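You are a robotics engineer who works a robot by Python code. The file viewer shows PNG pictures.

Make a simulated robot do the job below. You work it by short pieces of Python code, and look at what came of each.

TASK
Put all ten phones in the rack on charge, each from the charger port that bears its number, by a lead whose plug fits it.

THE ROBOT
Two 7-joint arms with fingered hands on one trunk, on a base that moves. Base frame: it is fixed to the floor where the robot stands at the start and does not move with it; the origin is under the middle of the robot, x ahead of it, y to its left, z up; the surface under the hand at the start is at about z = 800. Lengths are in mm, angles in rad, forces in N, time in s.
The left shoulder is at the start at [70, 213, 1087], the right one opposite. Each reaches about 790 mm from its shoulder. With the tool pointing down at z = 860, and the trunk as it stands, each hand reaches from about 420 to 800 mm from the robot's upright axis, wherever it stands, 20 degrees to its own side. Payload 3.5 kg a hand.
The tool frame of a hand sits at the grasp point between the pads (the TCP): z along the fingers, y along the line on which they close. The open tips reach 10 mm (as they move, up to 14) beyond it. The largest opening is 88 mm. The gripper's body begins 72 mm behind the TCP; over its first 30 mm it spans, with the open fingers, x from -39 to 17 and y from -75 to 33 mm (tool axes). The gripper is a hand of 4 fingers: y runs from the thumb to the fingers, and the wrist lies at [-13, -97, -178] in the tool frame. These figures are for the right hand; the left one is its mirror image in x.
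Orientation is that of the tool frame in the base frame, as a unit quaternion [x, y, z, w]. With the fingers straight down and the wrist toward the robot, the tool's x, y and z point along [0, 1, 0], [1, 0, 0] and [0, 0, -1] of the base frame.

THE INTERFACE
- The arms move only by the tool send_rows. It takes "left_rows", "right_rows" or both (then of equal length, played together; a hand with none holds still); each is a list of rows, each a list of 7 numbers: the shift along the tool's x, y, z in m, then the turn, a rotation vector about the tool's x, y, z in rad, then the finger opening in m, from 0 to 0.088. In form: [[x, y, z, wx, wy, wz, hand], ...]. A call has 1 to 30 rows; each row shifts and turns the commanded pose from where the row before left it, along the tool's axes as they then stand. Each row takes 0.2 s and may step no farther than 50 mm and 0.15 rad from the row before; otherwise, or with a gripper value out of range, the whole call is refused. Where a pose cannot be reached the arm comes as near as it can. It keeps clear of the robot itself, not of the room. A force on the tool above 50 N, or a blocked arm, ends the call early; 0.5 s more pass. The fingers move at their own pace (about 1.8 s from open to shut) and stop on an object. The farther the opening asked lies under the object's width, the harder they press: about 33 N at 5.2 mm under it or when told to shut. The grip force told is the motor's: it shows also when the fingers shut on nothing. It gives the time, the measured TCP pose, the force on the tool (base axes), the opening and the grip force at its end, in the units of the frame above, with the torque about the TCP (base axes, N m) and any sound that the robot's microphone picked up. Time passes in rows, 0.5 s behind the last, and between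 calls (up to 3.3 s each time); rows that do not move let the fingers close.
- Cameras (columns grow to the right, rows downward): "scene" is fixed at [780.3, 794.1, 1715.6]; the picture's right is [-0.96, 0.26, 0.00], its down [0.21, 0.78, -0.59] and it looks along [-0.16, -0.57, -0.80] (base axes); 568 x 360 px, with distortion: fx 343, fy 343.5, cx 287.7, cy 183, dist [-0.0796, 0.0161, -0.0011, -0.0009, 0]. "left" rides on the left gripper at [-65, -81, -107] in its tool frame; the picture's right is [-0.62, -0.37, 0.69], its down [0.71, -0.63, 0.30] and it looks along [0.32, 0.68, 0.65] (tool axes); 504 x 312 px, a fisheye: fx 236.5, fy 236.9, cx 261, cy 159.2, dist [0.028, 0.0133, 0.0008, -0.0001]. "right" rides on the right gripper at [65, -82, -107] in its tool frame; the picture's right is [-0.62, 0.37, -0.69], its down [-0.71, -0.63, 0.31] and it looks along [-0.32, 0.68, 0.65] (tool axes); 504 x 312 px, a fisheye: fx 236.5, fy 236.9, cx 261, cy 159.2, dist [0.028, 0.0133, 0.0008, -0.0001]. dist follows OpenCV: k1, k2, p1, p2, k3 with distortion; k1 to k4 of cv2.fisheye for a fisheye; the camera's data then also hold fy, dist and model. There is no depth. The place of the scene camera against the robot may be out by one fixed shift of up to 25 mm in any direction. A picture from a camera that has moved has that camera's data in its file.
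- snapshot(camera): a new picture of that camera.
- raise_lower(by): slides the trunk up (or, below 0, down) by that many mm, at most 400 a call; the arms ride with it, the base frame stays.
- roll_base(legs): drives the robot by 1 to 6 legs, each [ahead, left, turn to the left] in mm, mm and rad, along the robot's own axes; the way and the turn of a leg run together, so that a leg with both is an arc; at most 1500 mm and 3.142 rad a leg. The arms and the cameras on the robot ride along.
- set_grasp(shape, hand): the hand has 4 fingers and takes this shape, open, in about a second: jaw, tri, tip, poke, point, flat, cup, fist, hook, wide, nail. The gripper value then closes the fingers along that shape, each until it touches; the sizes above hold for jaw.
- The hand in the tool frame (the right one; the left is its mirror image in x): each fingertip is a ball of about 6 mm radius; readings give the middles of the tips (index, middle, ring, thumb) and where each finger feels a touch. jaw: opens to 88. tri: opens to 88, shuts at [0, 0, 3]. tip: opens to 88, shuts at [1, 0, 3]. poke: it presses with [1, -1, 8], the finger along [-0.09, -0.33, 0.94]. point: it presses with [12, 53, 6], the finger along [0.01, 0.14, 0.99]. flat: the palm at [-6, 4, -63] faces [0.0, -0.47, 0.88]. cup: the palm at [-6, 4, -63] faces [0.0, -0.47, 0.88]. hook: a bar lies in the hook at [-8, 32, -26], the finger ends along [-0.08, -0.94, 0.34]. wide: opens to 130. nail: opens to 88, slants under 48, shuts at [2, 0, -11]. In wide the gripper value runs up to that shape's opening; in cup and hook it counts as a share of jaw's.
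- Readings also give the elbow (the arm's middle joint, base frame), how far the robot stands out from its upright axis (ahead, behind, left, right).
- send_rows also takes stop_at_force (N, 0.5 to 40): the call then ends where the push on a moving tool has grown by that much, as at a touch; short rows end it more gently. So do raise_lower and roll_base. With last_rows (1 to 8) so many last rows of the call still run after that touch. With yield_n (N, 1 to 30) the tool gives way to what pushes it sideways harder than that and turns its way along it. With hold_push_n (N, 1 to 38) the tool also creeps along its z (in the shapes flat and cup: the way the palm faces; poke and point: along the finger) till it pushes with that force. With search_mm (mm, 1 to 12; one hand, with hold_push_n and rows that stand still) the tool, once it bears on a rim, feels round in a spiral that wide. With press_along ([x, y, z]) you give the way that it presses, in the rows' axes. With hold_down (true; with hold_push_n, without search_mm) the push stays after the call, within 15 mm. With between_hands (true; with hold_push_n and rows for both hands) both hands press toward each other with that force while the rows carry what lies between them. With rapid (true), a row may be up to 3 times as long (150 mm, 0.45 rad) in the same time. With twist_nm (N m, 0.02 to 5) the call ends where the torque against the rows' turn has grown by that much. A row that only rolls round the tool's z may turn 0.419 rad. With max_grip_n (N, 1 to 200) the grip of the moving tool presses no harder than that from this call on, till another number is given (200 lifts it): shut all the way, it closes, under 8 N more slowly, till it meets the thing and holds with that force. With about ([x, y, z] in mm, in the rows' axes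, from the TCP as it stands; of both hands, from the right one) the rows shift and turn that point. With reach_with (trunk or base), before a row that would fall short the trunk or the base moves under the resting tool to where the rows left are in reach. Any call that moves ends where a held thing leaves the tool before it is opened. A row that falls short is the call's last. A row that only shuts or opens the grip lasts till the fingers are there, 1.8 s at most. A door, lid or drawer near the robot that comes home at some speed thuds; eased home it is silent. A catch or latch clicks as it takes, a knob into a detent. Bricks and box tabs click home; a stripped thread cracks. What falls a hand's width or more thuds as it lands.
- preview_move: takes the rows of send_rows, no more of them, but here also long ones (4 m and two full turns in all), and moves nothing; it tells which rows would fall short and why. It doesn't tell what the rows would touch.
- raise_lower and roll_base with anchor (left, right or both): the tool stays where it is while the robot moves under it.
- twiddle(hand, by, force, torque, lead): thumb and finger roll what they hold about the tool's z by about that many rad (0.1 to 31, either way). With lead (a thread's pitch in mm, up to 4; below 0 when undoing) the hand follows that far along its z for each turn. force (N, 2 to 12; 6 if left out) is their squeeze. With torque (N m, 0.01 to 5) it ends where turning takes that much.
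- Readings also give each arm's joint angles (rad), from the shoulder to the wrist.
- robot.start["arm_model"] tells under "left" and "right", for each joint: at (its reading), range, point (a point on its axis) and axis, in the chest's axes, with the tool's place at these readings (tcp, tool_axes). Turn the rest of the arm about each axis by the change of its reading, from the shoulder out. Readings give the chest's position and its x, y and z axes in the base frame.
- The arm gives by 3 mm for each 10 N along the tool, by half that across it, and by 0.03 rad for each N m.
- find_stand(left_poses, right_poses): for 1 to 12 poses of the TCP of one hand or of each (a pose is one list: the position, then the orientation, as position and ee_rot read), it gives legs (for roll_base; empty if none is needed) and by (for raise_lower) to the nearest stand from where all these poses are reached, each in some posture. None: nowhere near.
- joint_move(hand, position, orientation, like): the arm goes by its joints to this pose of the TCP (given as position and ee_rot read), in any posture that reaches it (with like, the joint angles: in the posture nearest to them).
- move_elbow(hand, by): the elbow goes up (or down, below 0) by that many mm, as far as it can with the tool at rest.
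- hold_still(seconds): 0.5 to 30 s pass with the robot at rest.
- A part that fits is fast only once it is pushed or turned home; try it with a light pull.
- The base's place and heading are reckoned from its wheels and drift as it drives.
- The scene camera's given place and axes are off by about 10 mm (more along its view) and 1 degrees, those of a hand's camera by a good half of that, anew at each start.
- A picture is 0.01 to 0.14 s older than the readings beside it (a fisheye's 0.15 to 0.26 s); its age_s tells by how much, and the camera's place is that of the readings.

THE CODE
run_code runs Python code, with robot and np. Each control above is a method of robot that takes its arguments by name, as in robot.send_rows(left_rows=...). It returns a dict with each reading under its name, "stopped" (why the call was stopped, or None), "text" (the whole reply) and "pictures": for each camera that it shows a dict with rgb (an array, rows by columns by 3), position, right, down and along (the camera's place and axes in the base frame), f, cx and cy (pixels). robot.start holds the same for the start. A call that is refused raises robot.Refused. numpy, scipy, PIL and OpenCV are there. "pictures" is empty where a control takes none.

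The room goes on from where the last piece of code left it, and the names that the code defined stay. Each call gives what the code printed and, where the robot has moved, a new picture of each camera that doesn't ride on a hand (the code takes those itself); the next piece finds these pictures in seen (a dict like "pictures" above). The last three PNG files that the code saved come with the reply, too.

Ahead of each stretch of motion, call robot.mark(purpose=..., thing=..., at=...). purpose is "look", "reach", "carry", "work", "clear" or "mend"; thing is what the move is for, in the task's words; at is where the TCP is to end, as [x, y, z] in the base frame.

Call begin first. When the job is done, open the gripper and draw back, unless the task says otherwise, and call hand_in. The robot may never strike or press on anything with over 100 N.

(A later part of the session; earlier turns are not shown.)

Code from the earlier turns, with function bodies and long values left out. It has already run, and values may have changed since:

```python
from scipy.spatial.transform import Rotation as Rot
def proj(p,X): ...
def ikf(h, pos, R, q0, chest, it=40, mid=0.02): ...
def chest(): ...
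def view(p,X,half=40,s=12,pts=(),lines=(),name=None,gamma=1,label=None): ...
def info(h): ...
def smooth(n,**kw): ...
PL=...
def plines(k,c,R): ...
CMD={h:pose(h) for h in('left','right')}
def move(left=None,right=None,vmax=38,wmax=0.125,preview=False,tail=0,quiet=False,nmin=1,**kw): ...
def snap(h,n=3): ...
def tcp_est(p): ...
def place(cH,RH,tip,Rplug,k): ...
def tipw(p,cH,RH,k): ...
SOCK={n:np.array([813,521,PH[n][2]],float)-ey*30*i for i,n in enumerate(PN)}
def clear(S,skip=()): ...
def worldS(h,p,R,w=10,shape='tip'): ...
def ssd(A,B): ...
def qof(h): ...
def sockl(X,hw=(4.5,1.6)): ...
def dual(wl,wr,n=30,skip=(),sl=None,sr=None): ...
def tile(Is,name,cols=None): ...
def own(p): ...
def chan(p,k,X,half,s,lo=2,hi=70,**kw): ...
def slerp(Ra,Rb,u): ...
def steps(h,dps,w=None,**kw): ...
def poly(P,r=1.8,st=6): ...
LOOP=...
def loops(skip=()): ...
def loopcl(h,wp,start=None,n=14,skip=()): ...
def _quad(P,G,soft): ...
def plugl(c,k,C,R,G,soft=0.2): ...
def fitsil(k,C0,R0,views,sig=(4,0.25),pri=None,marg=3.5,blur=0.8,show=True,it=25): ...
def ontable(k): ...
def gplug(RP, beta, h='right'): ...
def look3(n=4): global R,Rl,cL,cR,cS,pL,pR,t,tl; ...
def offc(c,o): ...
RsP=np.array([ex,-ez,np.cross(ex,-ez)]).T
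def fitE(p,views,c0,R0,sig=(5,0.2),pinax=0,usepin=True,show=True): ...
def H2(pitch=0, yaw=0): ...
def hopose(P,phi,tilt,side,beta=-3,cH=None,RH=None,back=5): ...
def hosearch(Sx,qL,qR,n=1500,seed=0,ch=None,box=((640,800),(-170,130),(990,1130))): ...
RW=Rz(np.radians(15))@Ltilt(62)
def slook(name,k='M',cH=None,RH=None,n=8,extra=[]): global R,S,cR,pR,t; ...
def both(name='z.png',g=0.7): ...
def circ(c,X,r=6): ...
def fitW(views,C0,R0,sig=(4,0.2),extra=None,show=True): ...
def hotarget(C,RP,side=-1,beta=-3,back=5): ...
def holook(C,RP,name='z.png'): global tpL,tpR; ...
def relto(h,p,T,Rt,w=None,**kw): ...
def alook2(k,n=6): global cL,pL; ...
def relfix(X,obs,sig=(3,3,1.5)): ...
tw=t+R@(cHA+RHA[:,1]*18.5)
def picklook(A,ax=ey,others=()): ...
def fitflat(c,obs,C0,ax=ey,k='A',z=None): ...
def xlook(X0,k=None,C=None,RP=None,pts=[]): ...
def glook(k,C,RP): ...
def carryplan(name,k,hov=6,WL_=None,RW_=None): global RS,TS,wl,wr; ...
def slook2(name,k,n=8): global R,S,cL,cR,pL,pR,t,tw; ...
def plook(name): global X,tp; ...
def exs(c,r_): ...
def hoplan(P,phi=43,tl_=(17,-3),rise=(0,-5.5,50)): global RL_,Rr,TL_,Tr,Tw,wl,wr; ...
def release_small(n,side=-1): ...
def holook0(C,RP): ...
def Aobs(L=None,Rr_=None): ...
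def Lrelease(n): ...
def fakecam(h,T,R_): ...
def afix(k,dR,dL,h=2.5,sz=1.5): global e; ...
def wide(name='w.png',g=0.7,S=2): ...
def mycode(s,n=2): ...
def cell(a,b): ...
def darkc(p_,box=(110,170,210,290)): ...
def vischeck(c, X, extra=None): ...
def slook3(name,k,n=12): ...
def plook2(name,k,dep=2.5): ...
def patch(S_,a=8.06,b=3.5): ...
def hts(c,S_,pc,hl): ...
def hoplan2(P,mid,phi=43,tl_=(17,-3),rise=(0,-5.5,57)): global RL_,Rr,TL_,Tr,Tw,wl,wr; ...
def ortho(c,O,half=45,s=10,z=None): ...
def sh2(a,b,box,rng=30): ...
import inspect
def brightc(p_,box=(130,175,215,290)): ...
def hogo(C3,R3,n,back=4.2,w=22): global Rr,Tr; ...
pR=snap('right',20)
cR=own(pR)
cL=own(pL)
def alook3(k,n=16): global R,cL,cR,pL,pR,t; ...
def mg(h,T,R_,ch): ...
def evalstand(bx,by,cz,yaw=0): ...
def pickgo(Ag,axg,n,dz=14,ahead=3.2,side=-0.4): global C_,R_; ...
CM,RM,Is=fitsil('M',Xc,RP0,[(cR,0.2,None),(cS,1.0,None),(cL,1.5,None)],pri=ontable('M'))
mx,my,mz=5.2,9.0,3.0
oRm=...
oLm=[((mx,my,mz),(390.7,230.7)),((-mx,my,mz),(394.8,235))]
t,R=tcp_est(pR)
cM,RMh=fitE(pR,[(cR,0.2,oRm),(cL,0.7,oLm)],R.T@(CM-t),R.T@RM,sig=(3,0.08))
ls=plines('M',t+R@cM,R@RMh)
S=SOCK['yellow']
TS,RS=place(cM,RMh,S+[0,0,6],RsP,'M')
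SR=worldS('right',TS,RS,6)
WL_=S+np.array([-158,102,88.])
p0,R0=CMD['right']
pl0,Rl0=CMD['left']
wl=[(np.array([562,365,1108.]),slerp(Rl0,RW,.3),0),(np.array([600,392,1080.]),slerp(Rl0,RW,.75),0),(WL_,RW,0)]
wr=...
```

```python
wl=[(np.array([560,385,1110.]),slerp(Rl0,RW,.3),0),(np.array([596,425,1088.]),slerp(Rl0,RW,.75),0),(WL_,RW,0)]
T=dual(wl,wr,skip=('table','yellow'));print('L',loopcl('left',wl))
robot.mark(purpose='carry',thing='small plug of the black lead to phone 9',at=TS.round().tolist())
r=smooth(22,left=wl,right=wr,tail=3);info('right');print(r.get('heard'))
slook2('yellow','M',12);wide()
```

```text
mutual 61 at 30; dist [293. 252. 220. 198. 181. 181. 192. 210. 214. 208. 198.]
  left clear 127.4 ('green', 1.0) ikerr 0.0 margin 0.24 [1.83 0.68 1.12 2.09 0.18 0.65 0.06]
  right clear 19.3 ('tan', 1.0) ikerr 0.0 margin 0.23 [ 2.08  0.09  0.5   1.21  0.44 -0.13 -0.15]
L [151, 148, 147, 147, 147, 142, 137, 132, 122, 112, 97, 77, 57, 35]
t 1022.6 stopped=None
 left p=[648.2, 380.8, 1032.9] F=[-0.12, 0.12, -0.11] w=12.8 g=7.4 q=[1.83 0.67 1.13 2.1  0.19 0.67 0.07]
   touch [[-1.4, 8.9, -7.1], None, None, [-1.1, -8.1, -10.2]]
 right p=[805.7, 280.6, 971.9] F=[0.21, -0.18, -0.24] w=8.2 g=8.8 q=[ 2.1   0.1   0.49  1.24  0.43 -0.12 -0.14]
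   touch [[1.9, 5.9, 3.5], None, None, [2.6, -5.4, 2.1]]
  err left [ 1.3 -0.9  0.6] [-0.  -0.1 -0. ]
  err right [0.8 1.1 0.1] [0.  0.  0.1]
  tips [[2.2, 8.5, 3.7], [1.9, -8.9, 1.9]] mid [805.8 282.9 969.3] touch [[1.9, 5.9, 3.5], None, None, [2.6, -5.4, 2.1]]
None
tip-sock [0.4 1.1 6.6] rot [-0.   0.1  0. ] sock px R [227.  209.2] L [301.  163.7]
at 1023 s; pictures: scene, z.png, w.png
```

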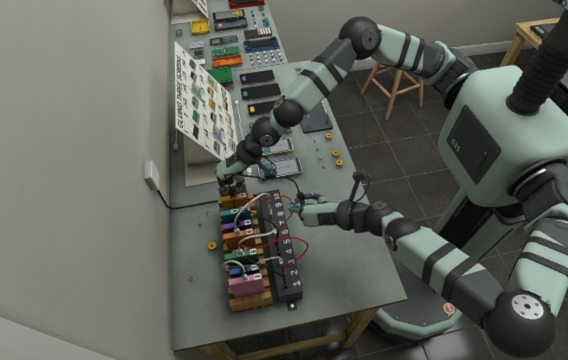

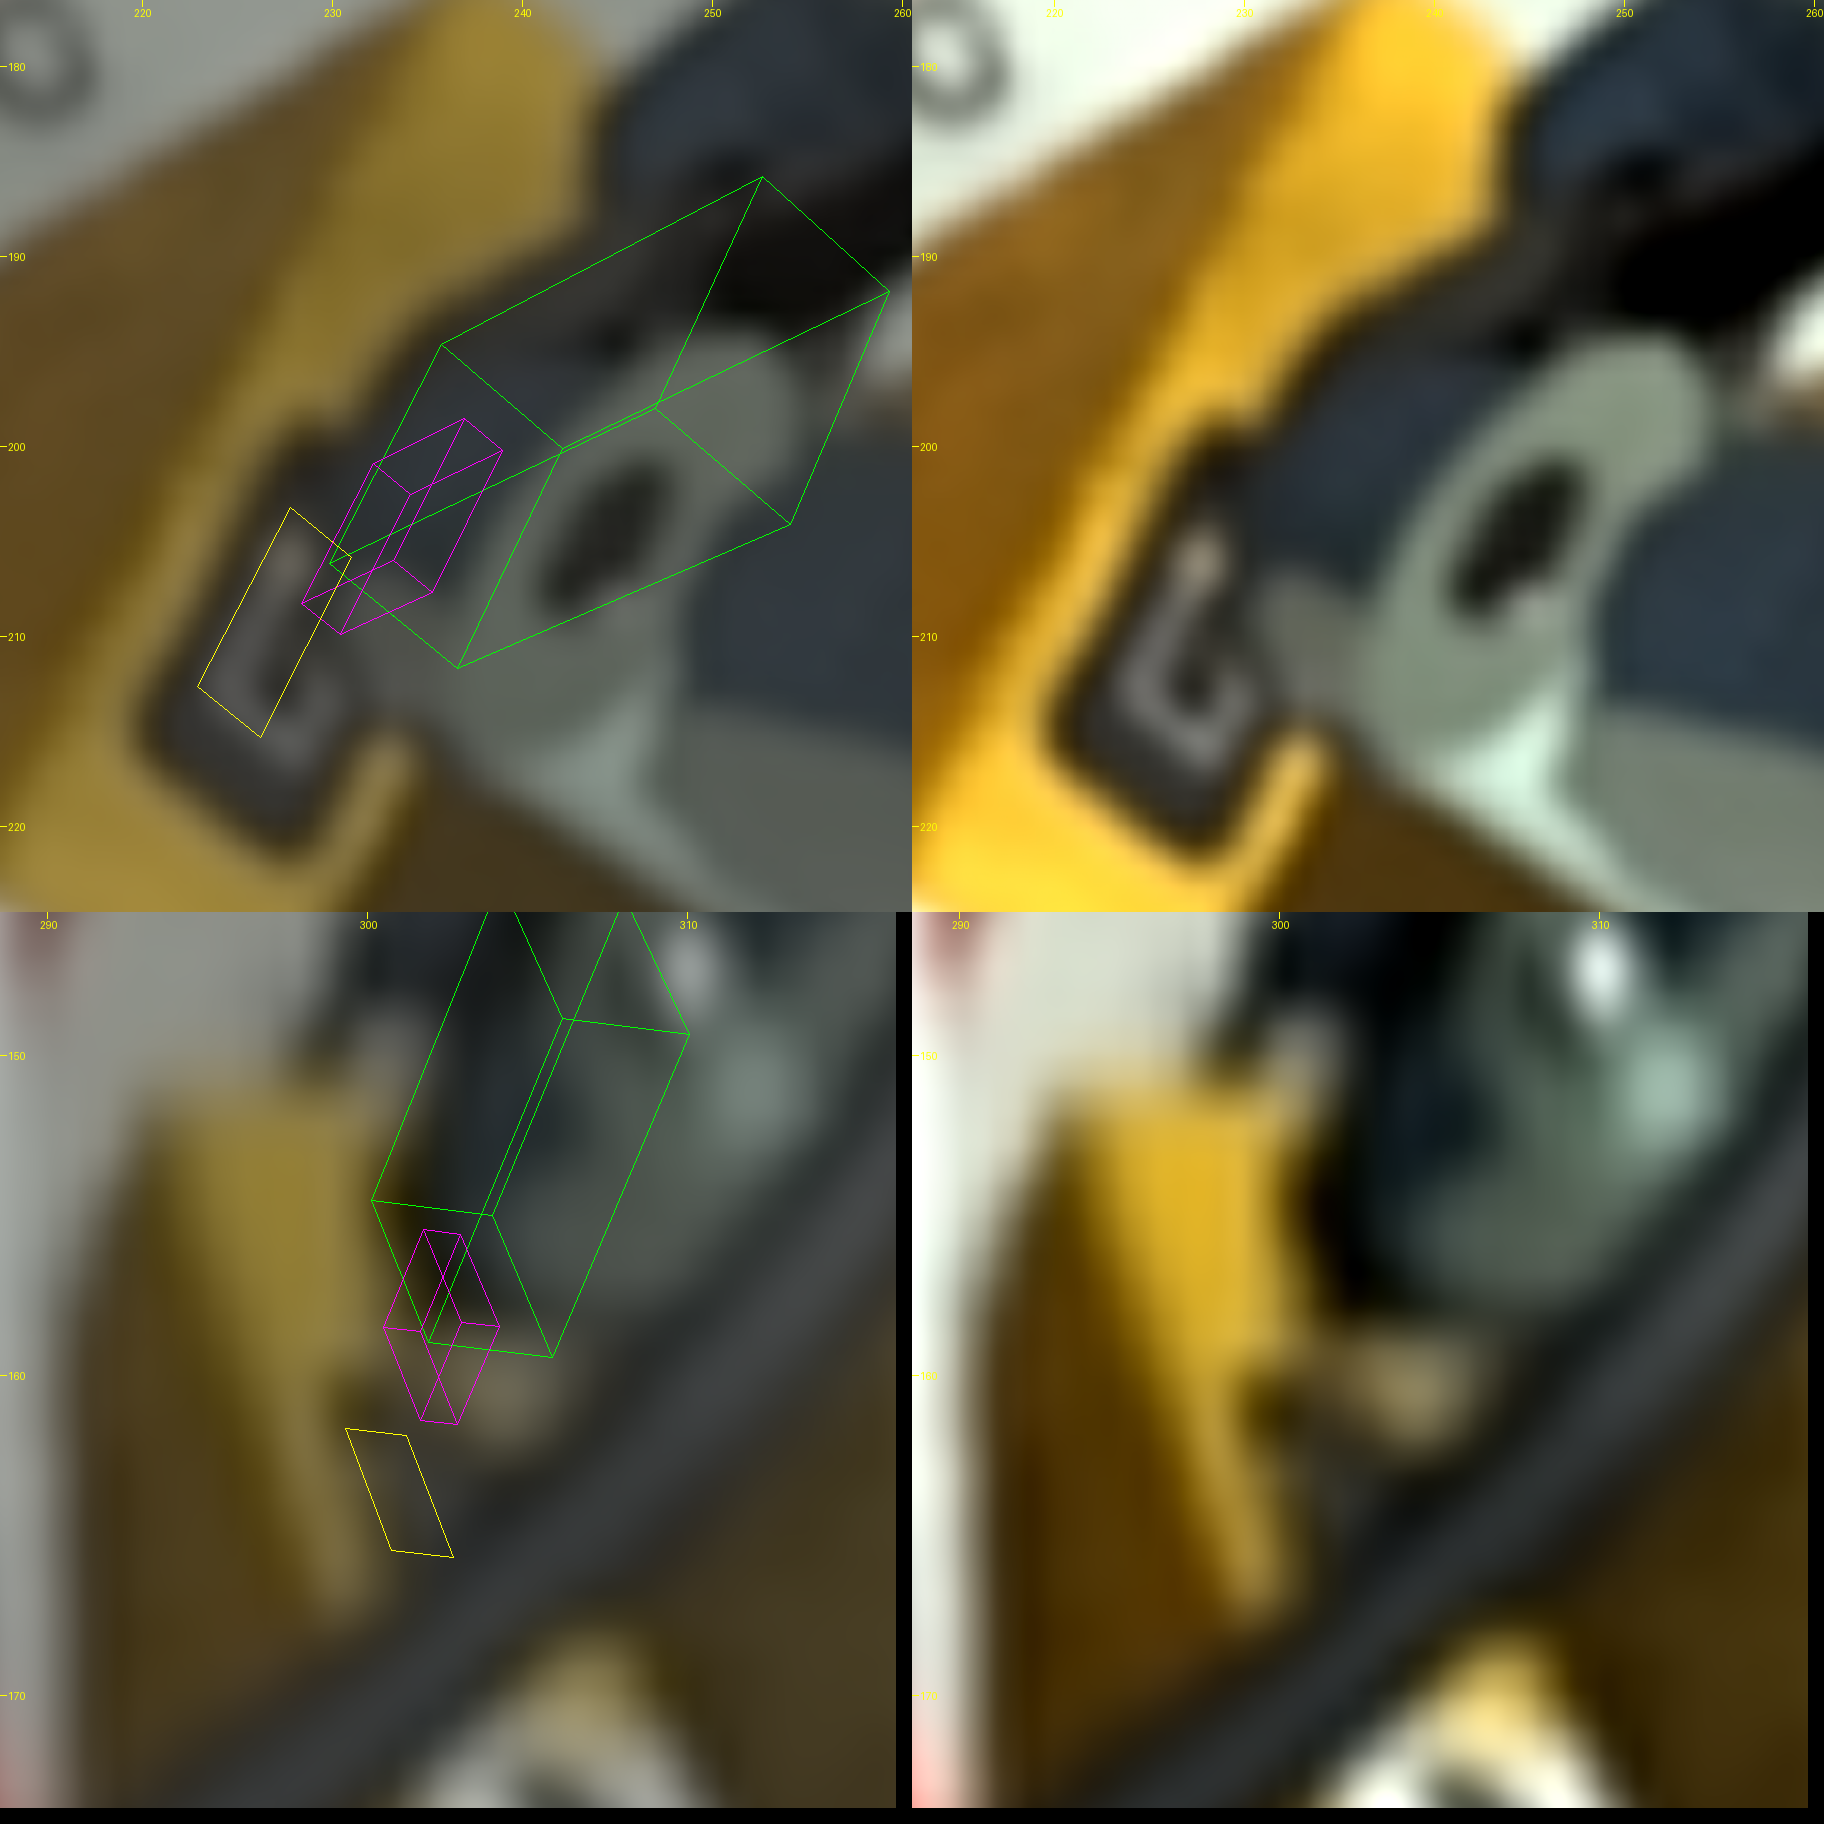

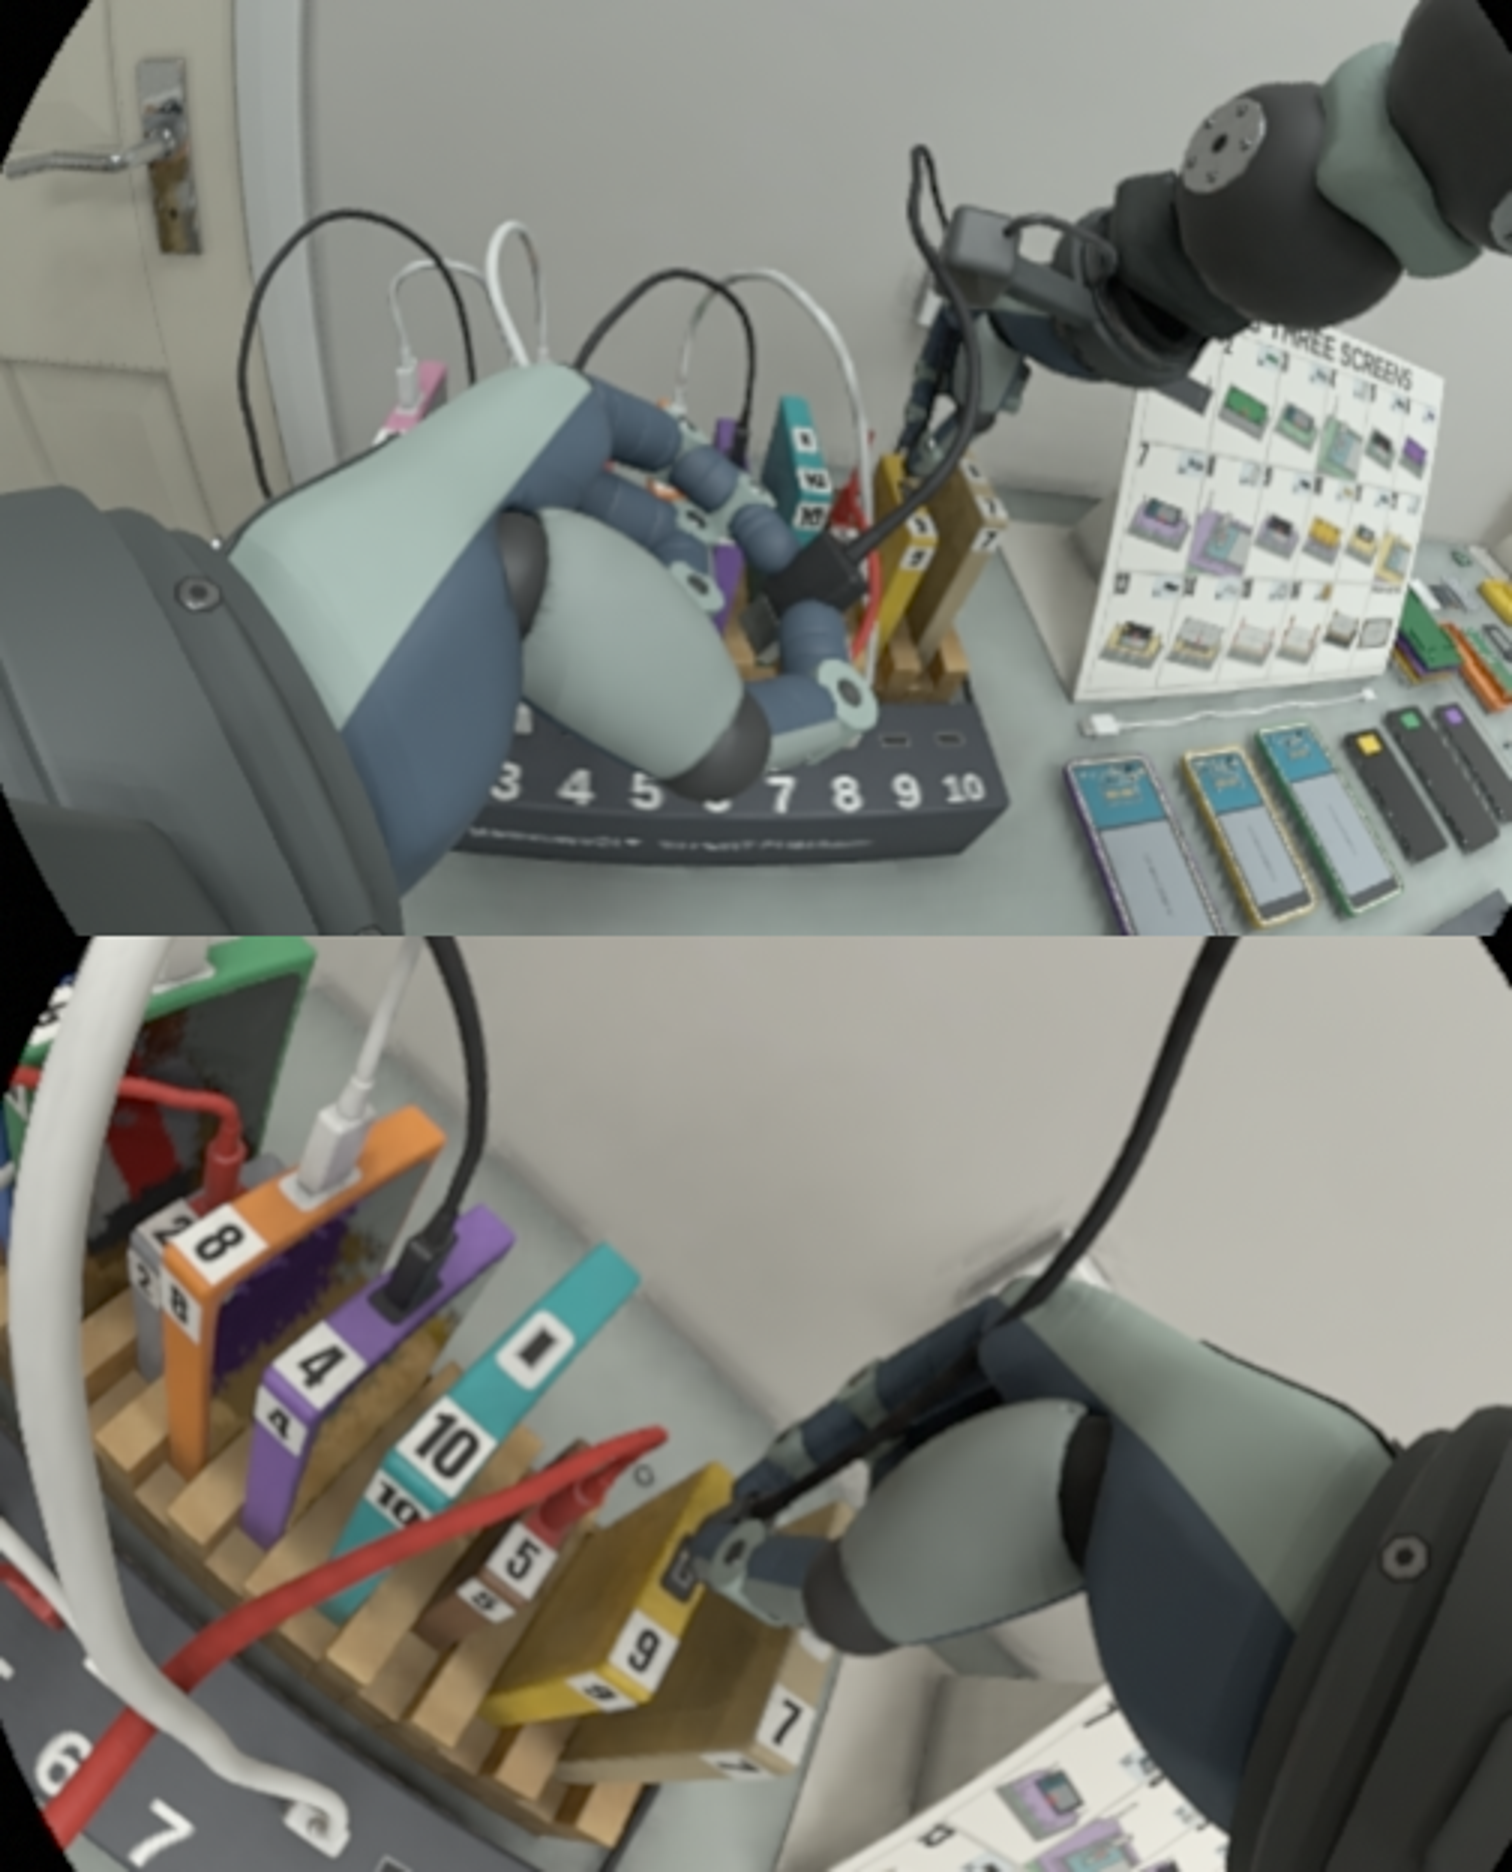

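```python
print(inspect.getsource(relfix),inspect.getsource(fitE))
pL=snap('left',24);cL=own(pL);pR=snap('right',24);cR=own(pR);t,R=tcp_est(pR)
ls=plines('M',t+R@cM,R@RMh)+[sockl(S),patch(S)];X=S+[0,0,5]
tile([chan(cR,(.3,.6,.1),(236,203),20,23,lo=1,hi=75),view(cR,(236,203),20,23,gamma=0.5,lines=ls),chan(cL,(.3,.6,.1),X,10,46,lo=1,hi=70),view(cL,X,10,46,gamma=0.5,lines=ls)],'z.png',2)
for c in (cR,cL): print(np.stack([proj(c,S+e_)-proj(c,S) for e_ in np.eye(3)],1))
print([proj(cR,p).round(1) for p in patch(S)[0][:4]],[proj(cL,p).round(1) for p in patch(S)[0][:4]])
```

```text
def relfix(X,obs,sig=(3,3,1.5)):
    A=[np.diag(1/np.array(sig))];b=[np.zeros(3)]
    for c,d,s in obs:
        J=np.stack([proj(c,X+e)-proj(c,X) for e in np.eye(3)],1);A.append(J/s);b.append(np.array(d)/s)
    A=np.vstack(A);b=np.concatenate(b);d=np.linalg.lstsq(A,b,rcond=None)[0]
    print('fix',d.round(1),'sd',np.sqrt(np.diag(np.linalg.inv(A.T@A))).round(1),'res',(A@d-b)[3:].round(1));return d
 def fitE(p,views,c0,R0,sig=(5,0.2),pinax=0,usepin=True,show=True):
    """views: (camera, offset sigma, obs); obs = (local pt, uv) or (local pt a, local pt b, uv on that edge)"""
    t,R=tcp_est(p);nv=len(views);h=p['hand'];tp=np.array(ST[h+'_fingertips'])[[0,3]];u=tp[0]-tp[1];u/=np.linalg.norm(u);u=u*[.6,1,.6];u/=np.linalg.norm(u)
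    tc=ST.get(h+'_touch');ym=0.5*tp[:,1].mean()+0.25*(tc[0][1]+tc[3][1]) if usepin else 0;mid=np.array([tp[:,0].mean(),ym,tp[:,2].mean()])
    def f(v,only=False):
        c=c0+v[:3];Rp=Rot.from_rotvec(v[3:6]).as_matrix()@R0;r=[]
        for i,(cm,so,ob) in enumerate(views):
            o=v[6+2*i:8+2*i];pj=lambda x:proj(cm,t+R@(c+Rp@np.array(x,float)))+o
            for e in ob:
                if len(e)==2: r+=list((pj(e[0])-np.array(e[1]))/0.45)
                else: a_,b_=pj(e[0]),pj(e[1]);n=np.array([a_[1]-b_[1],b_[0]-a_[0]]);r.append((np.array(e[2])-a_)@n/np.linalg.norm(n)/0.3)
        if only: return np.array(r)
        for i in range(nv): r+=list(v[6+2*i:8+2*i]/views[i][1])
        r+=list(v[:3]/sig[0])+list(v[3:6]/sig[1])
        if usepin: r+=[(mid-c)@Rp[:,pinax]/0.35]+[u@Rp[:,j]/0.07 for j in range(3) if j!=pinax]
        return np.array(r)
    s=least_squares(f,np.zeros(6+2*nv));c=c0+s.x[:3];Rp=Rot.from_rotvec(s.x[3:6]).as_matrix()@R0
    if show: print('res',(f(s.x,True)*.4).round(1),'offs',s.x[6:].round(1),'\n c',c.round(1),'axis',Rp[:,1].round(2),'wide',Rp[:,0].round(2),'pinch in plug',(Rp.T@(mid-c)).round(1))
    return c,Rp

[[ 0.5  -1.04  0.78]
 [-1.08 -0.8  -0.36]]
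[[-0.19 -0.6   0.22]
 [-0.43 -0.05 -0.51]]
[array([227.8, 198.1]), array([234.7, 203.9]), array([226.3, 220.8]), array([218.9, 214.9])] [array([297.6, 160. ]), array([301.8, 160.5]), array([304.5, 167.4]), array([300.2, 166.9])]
at 1023 s; pictures: z.png
```

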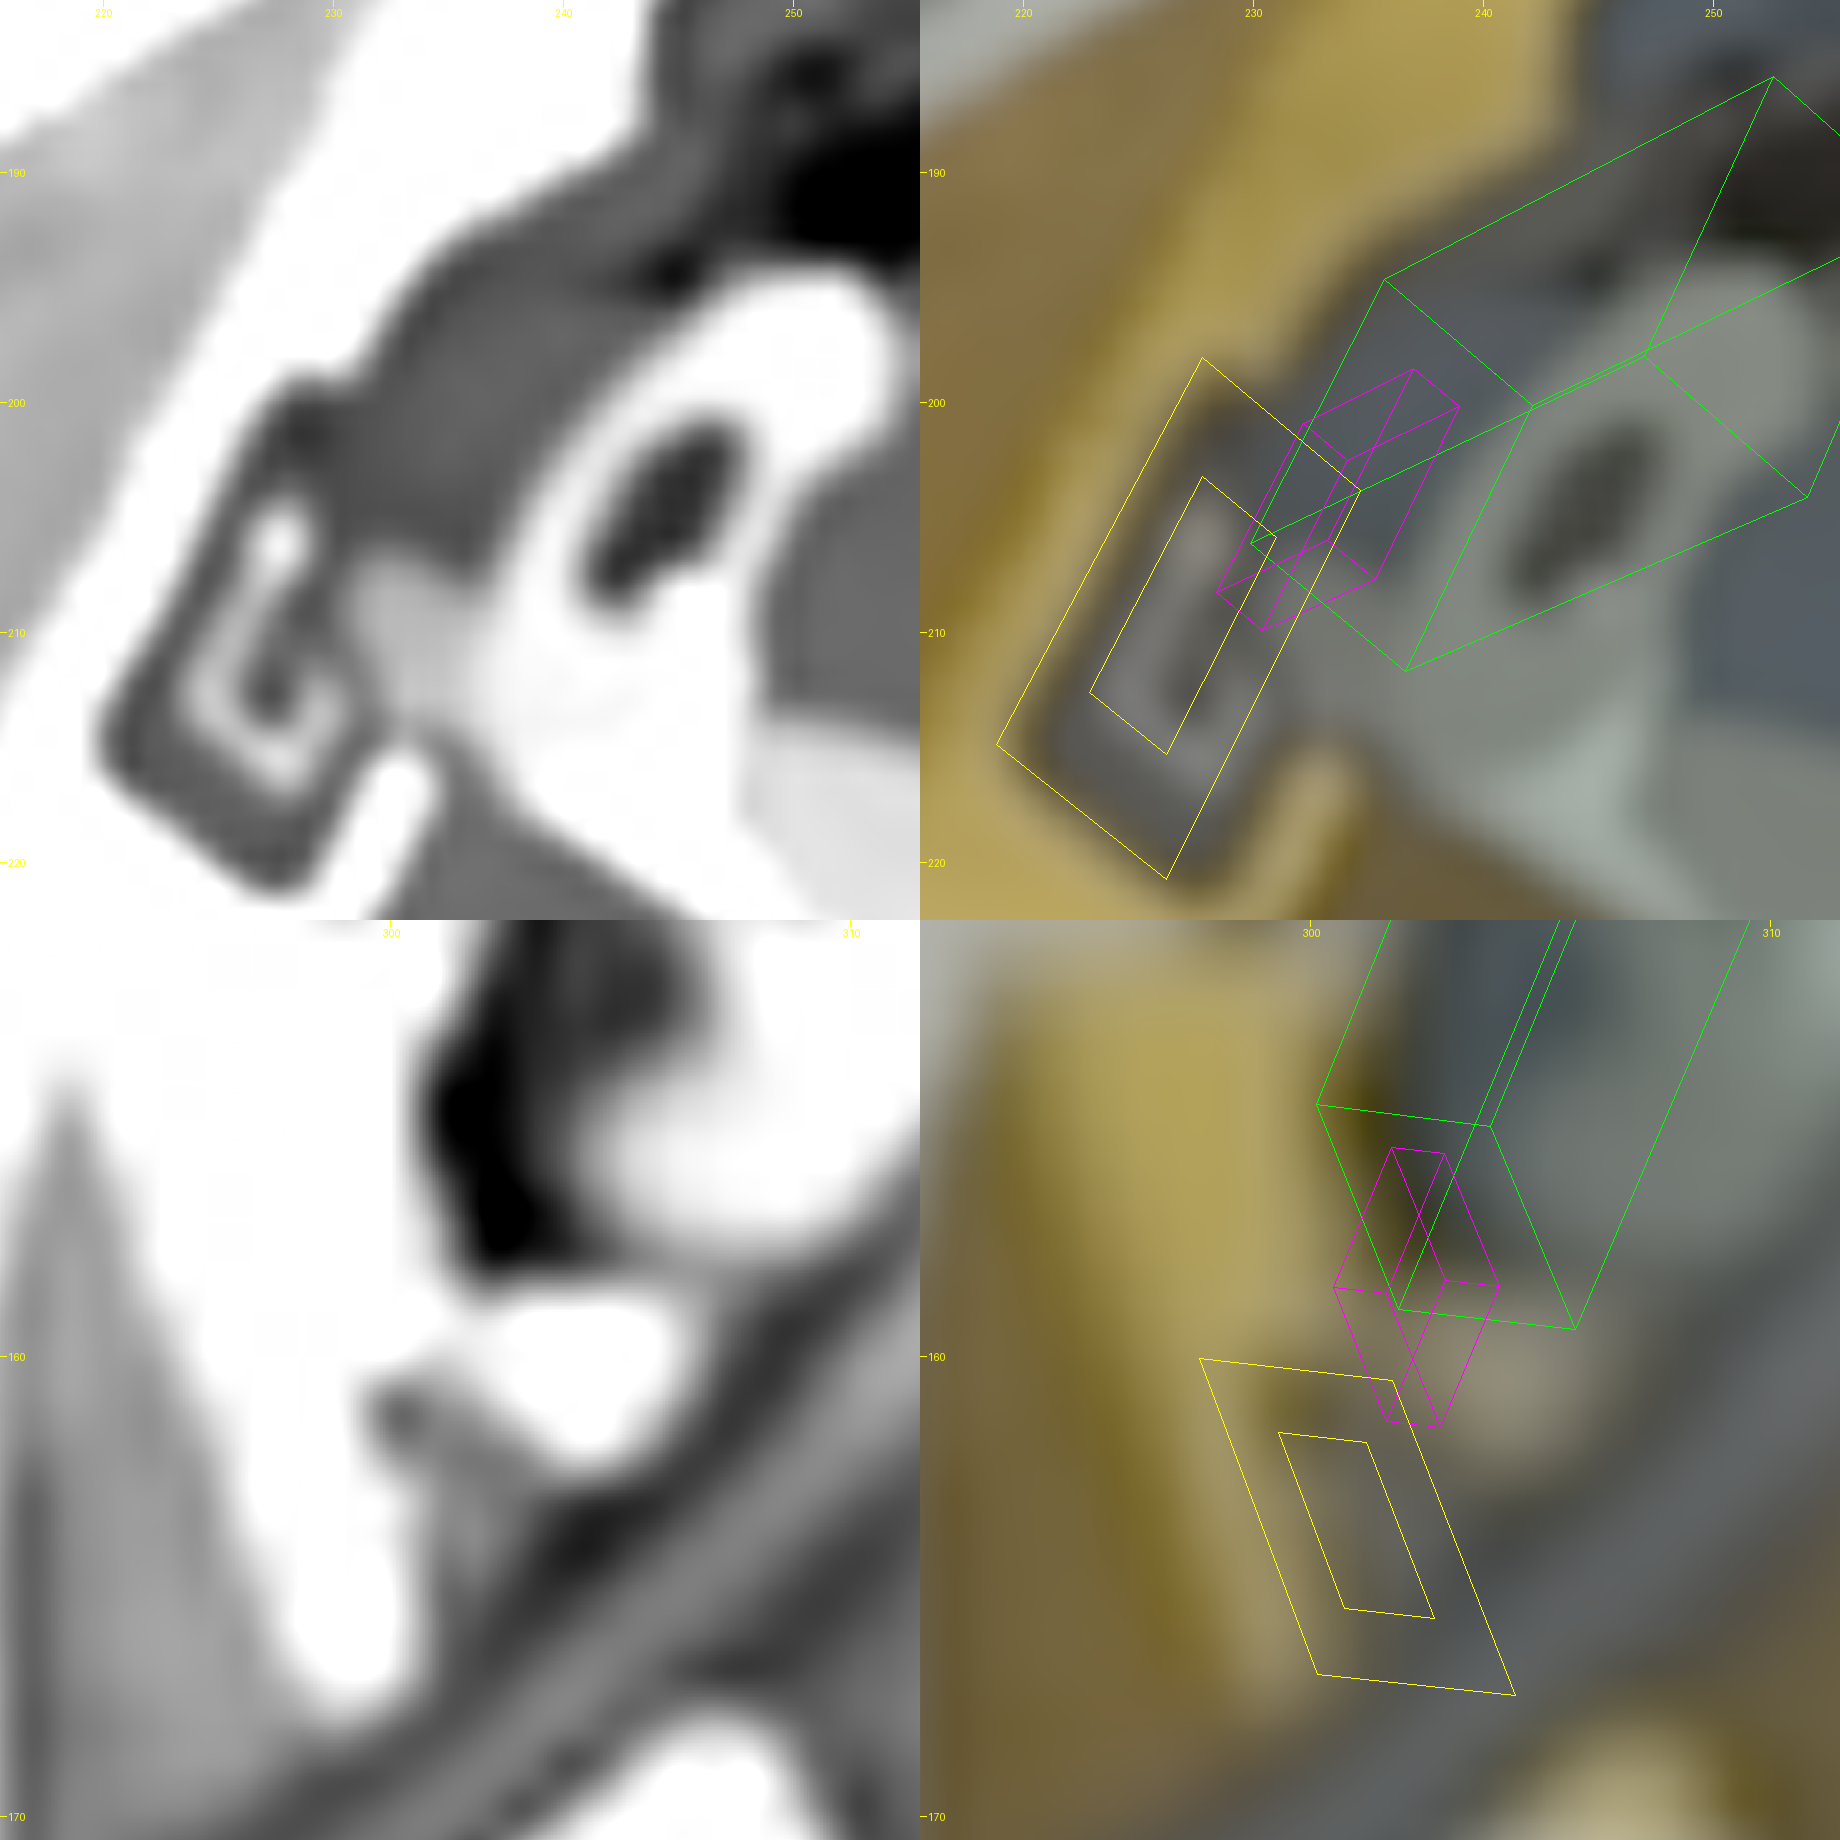

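```python
d=relfix(S+[0,0,3],[(cR,(-2.6,-2.5),0.4),(cL,(-0.8,-0.35),0.5)],sig=(3,3,1.0));e=tw-S+d;print(e)
oRm=[((mx,my,mz),(233.9,192.7)),((mx,my,mz),(mx,-my,mz),(242.5,188.6)),((mx,my,mz),(-mx,my,mz),(230.9,198.7))]
cM0,RMh0=cM.copy(),RMh.copy()
cM,RMh=fitE(pR,[(cR,0.2,oRm)],cM,RMh,sig=(2,0.04))
robot.mark(purpose='work',thing='small plug into phone 9',at=(TS-[0,3,12]).round().tolist())
r=steps('right',[[-0.4,-1.9,-1.8],[-0.3,-1.5,-3.0],[0,0,0],[0,0,0],[0,0,0]],0)
def slook4(name,k,n=20):
    global pL,cL,pR,cR,t,R,S,tw
    pL=snap('left',n);cL=own(pL);pR=snap('right',n);cR=own(pR);t,R=tcp_est(pR);S=SOCK[name]
    tw,Rw=tipw(pR,cM,RMh,k);print('tip-sock',(tw-S).round(1),'rot',np.degrees(Rot.from_matrix(Rw@RsP.T).as_rotvec()).round(1))
    ls=plines(k,t+R@cM,R@RMh)+[sockl(S),patch(S)];X=S+[0,0,5]
    tile([chan(cR,(.3,.6,.1),(236,203),20,23,lo=1,hi=90),view(cR,(236,203),20,23,gamma=0.5,lines=ls),chan(cL,(.3,.6,.1),X,10,46,lo=1,hi=95),view(cL,X,10,46,gamma=0.5,lines=ls)],'z.png',2)
    print([proj(cR,p).round(1) for p in patch(S)[0][:4]],[proj(cL,p).round(1) for p in patch(S)[0][:4]])
slook4('yellow','M')
```

```text
fix [0.2 2.5 0.2] sd [0.7 0.5 0.9] res [ 0.5  0.4 -1.5  0.1]
[0.66 3.66 6.77]
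res [0.1 0.1 0.1 0. ] offs [-0. -0.] 
 c [ 1.3 -0.2  6.9] axis [-0.08 -0.05  0.99] wide [0.03 1.   0.06] pinch in plug [-0.  -4.2  0.4]
t 1023.7 stopped=None
 right p=[804.4, 276.3, 966.9] F=[0.13, 0.08, -0.07] w=8.8 g=9.0 q=[ 2.1   0.11  0.49  1.25  0.42 -0.11 -0.14]
   touch [[0.9, 6.4, 3.1], None, None, [0.7, -4.3, 2.4]]
  tips [[1.5, 8.4, 2.7], [1.9, -9.8, 1.6]] mid [804.  278.2 964.9] touch [[0.9, 6.4, 3.1], None, None, [0.7, -4.3, 2.4]]
tip-sock [-0.4 -0.4  1. ] rot [ 0.9 -0.3 -0.1]
[array([229. , 191.7]), array([236. , 197.7]), array([227.4, 214.8]), array([219.8, 208.6])] [array([297.4, 160.1]), array([301.6, 160.6]), array([304.2, 167.4]), array([299.9, 167. ])]
at 1024 s; pictures: scene, z.png
```

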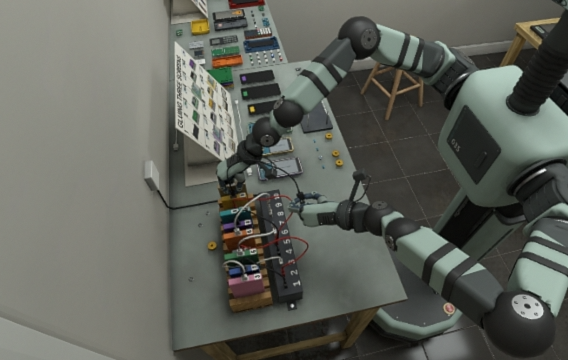

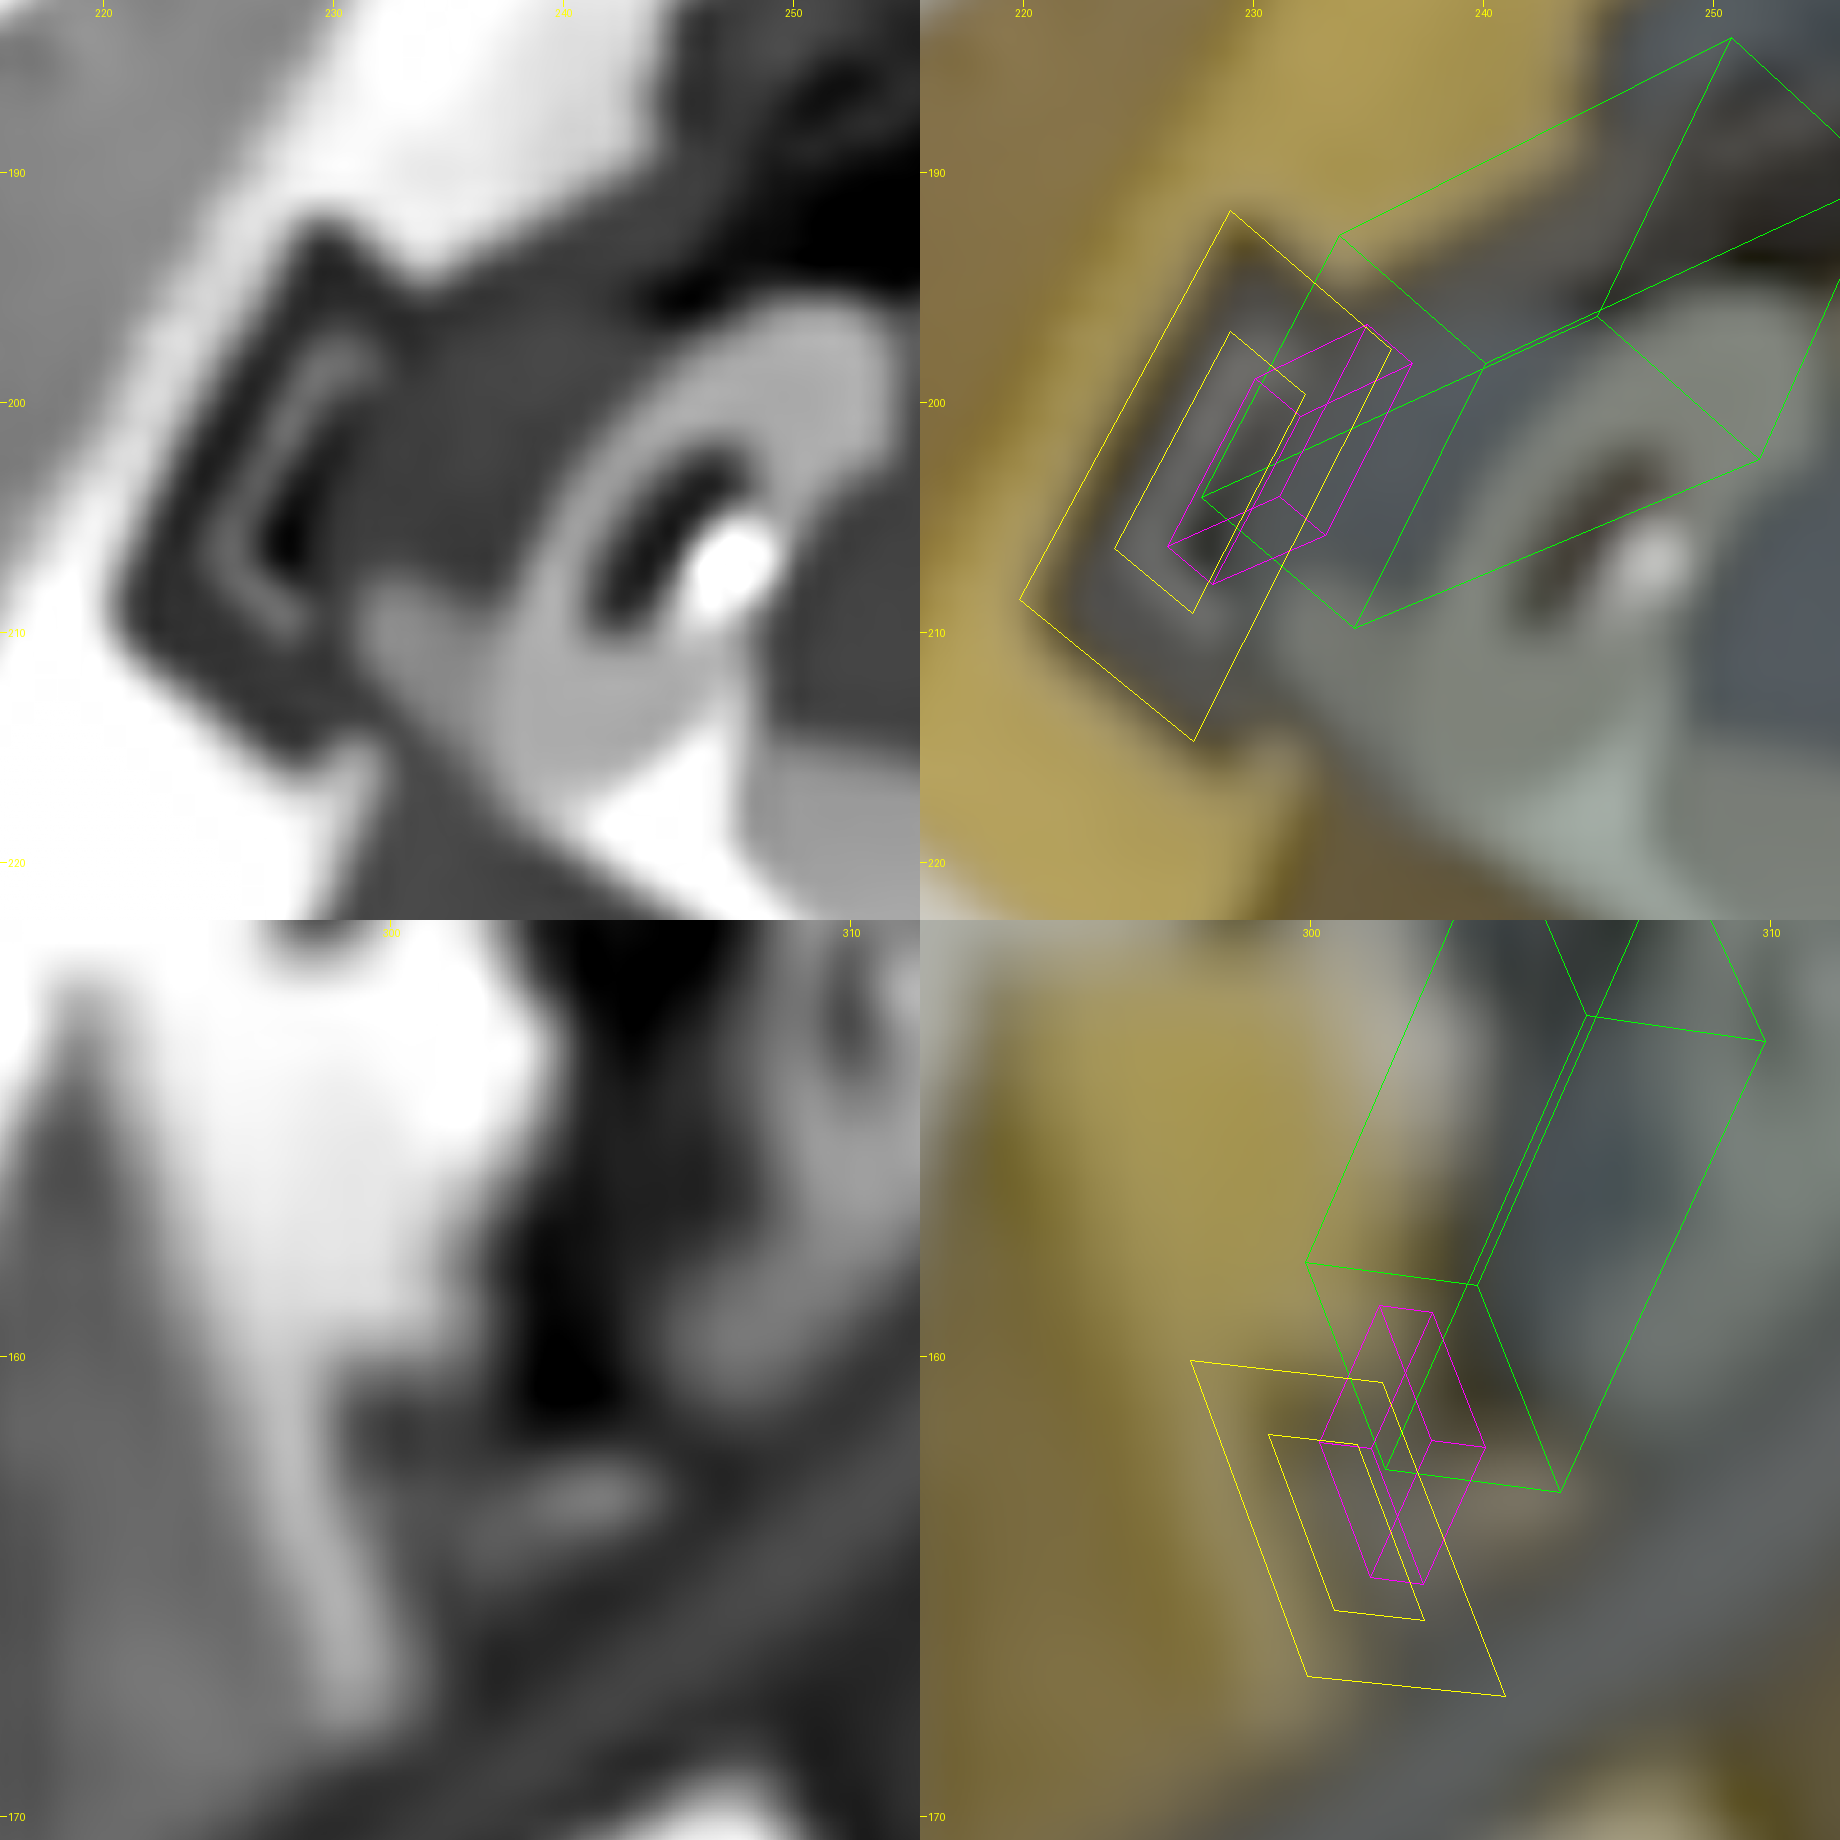

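```python
oRm=[((mx,my,mz),(234.8,194.6)),((mx,my,mz),(mx,-my,mz),(240,192)),((mx,my,mz),(mx,-my,mz),(243.3,190.2))]
cM,RMh=fitE(pR,[(cR,0.2,oRm)],cM,RMh,sig=(2,0.04))
r=steps('right',[[0.45,0.5,-0.1],[0.35,0.4,-0.2],[0,0,0],[0,0,0],[0,0,0]],0);slook4('yellow','M')
```

```text
res [ 0.  -0.   0.1 -0.1] offs [-0.  0.] 
 c [-0.1 -0.2  7.6] axis [-0.09 -0.06  0.99] wide [0.01 1.   0.06] pinch in plug [ 0.1 -5.6  1.3]
t 1025.4 stopped=None
 right p=[804.6, 277.1, 966.7] F=[0.0, 0.04, -0.04] w=8.9 g=8.7 q=[ 2.09  0.11  0.49  1.25  0.42 -0.11 -0.14]
   touch [[1.3, 5.7, 3.7], None, None, [0.3, -5.5, 2.2]]
  tips [[1.5, 8.4, 2.7], [1.1, -9.7, 1.9]] mid [804.2 278.7 964.5] touch [[1.3, 5.7, 3.7], None, None, [0.3, -5.5, 2.2]]
tip-sock [-0.1 -1.  -0.3] rot [ 0.5 -0.  -0.7]
[array([230. , 192.7]), array([237. , 198.7]), array([228.5, 215.8]), array([220.9, 209.7])] [array([297.4, 160.1]), array([301.6, 160.6]), array([304.3, 167.5]), array([300., 167.])]
at 1025 s; pictures: scene, z.png
```

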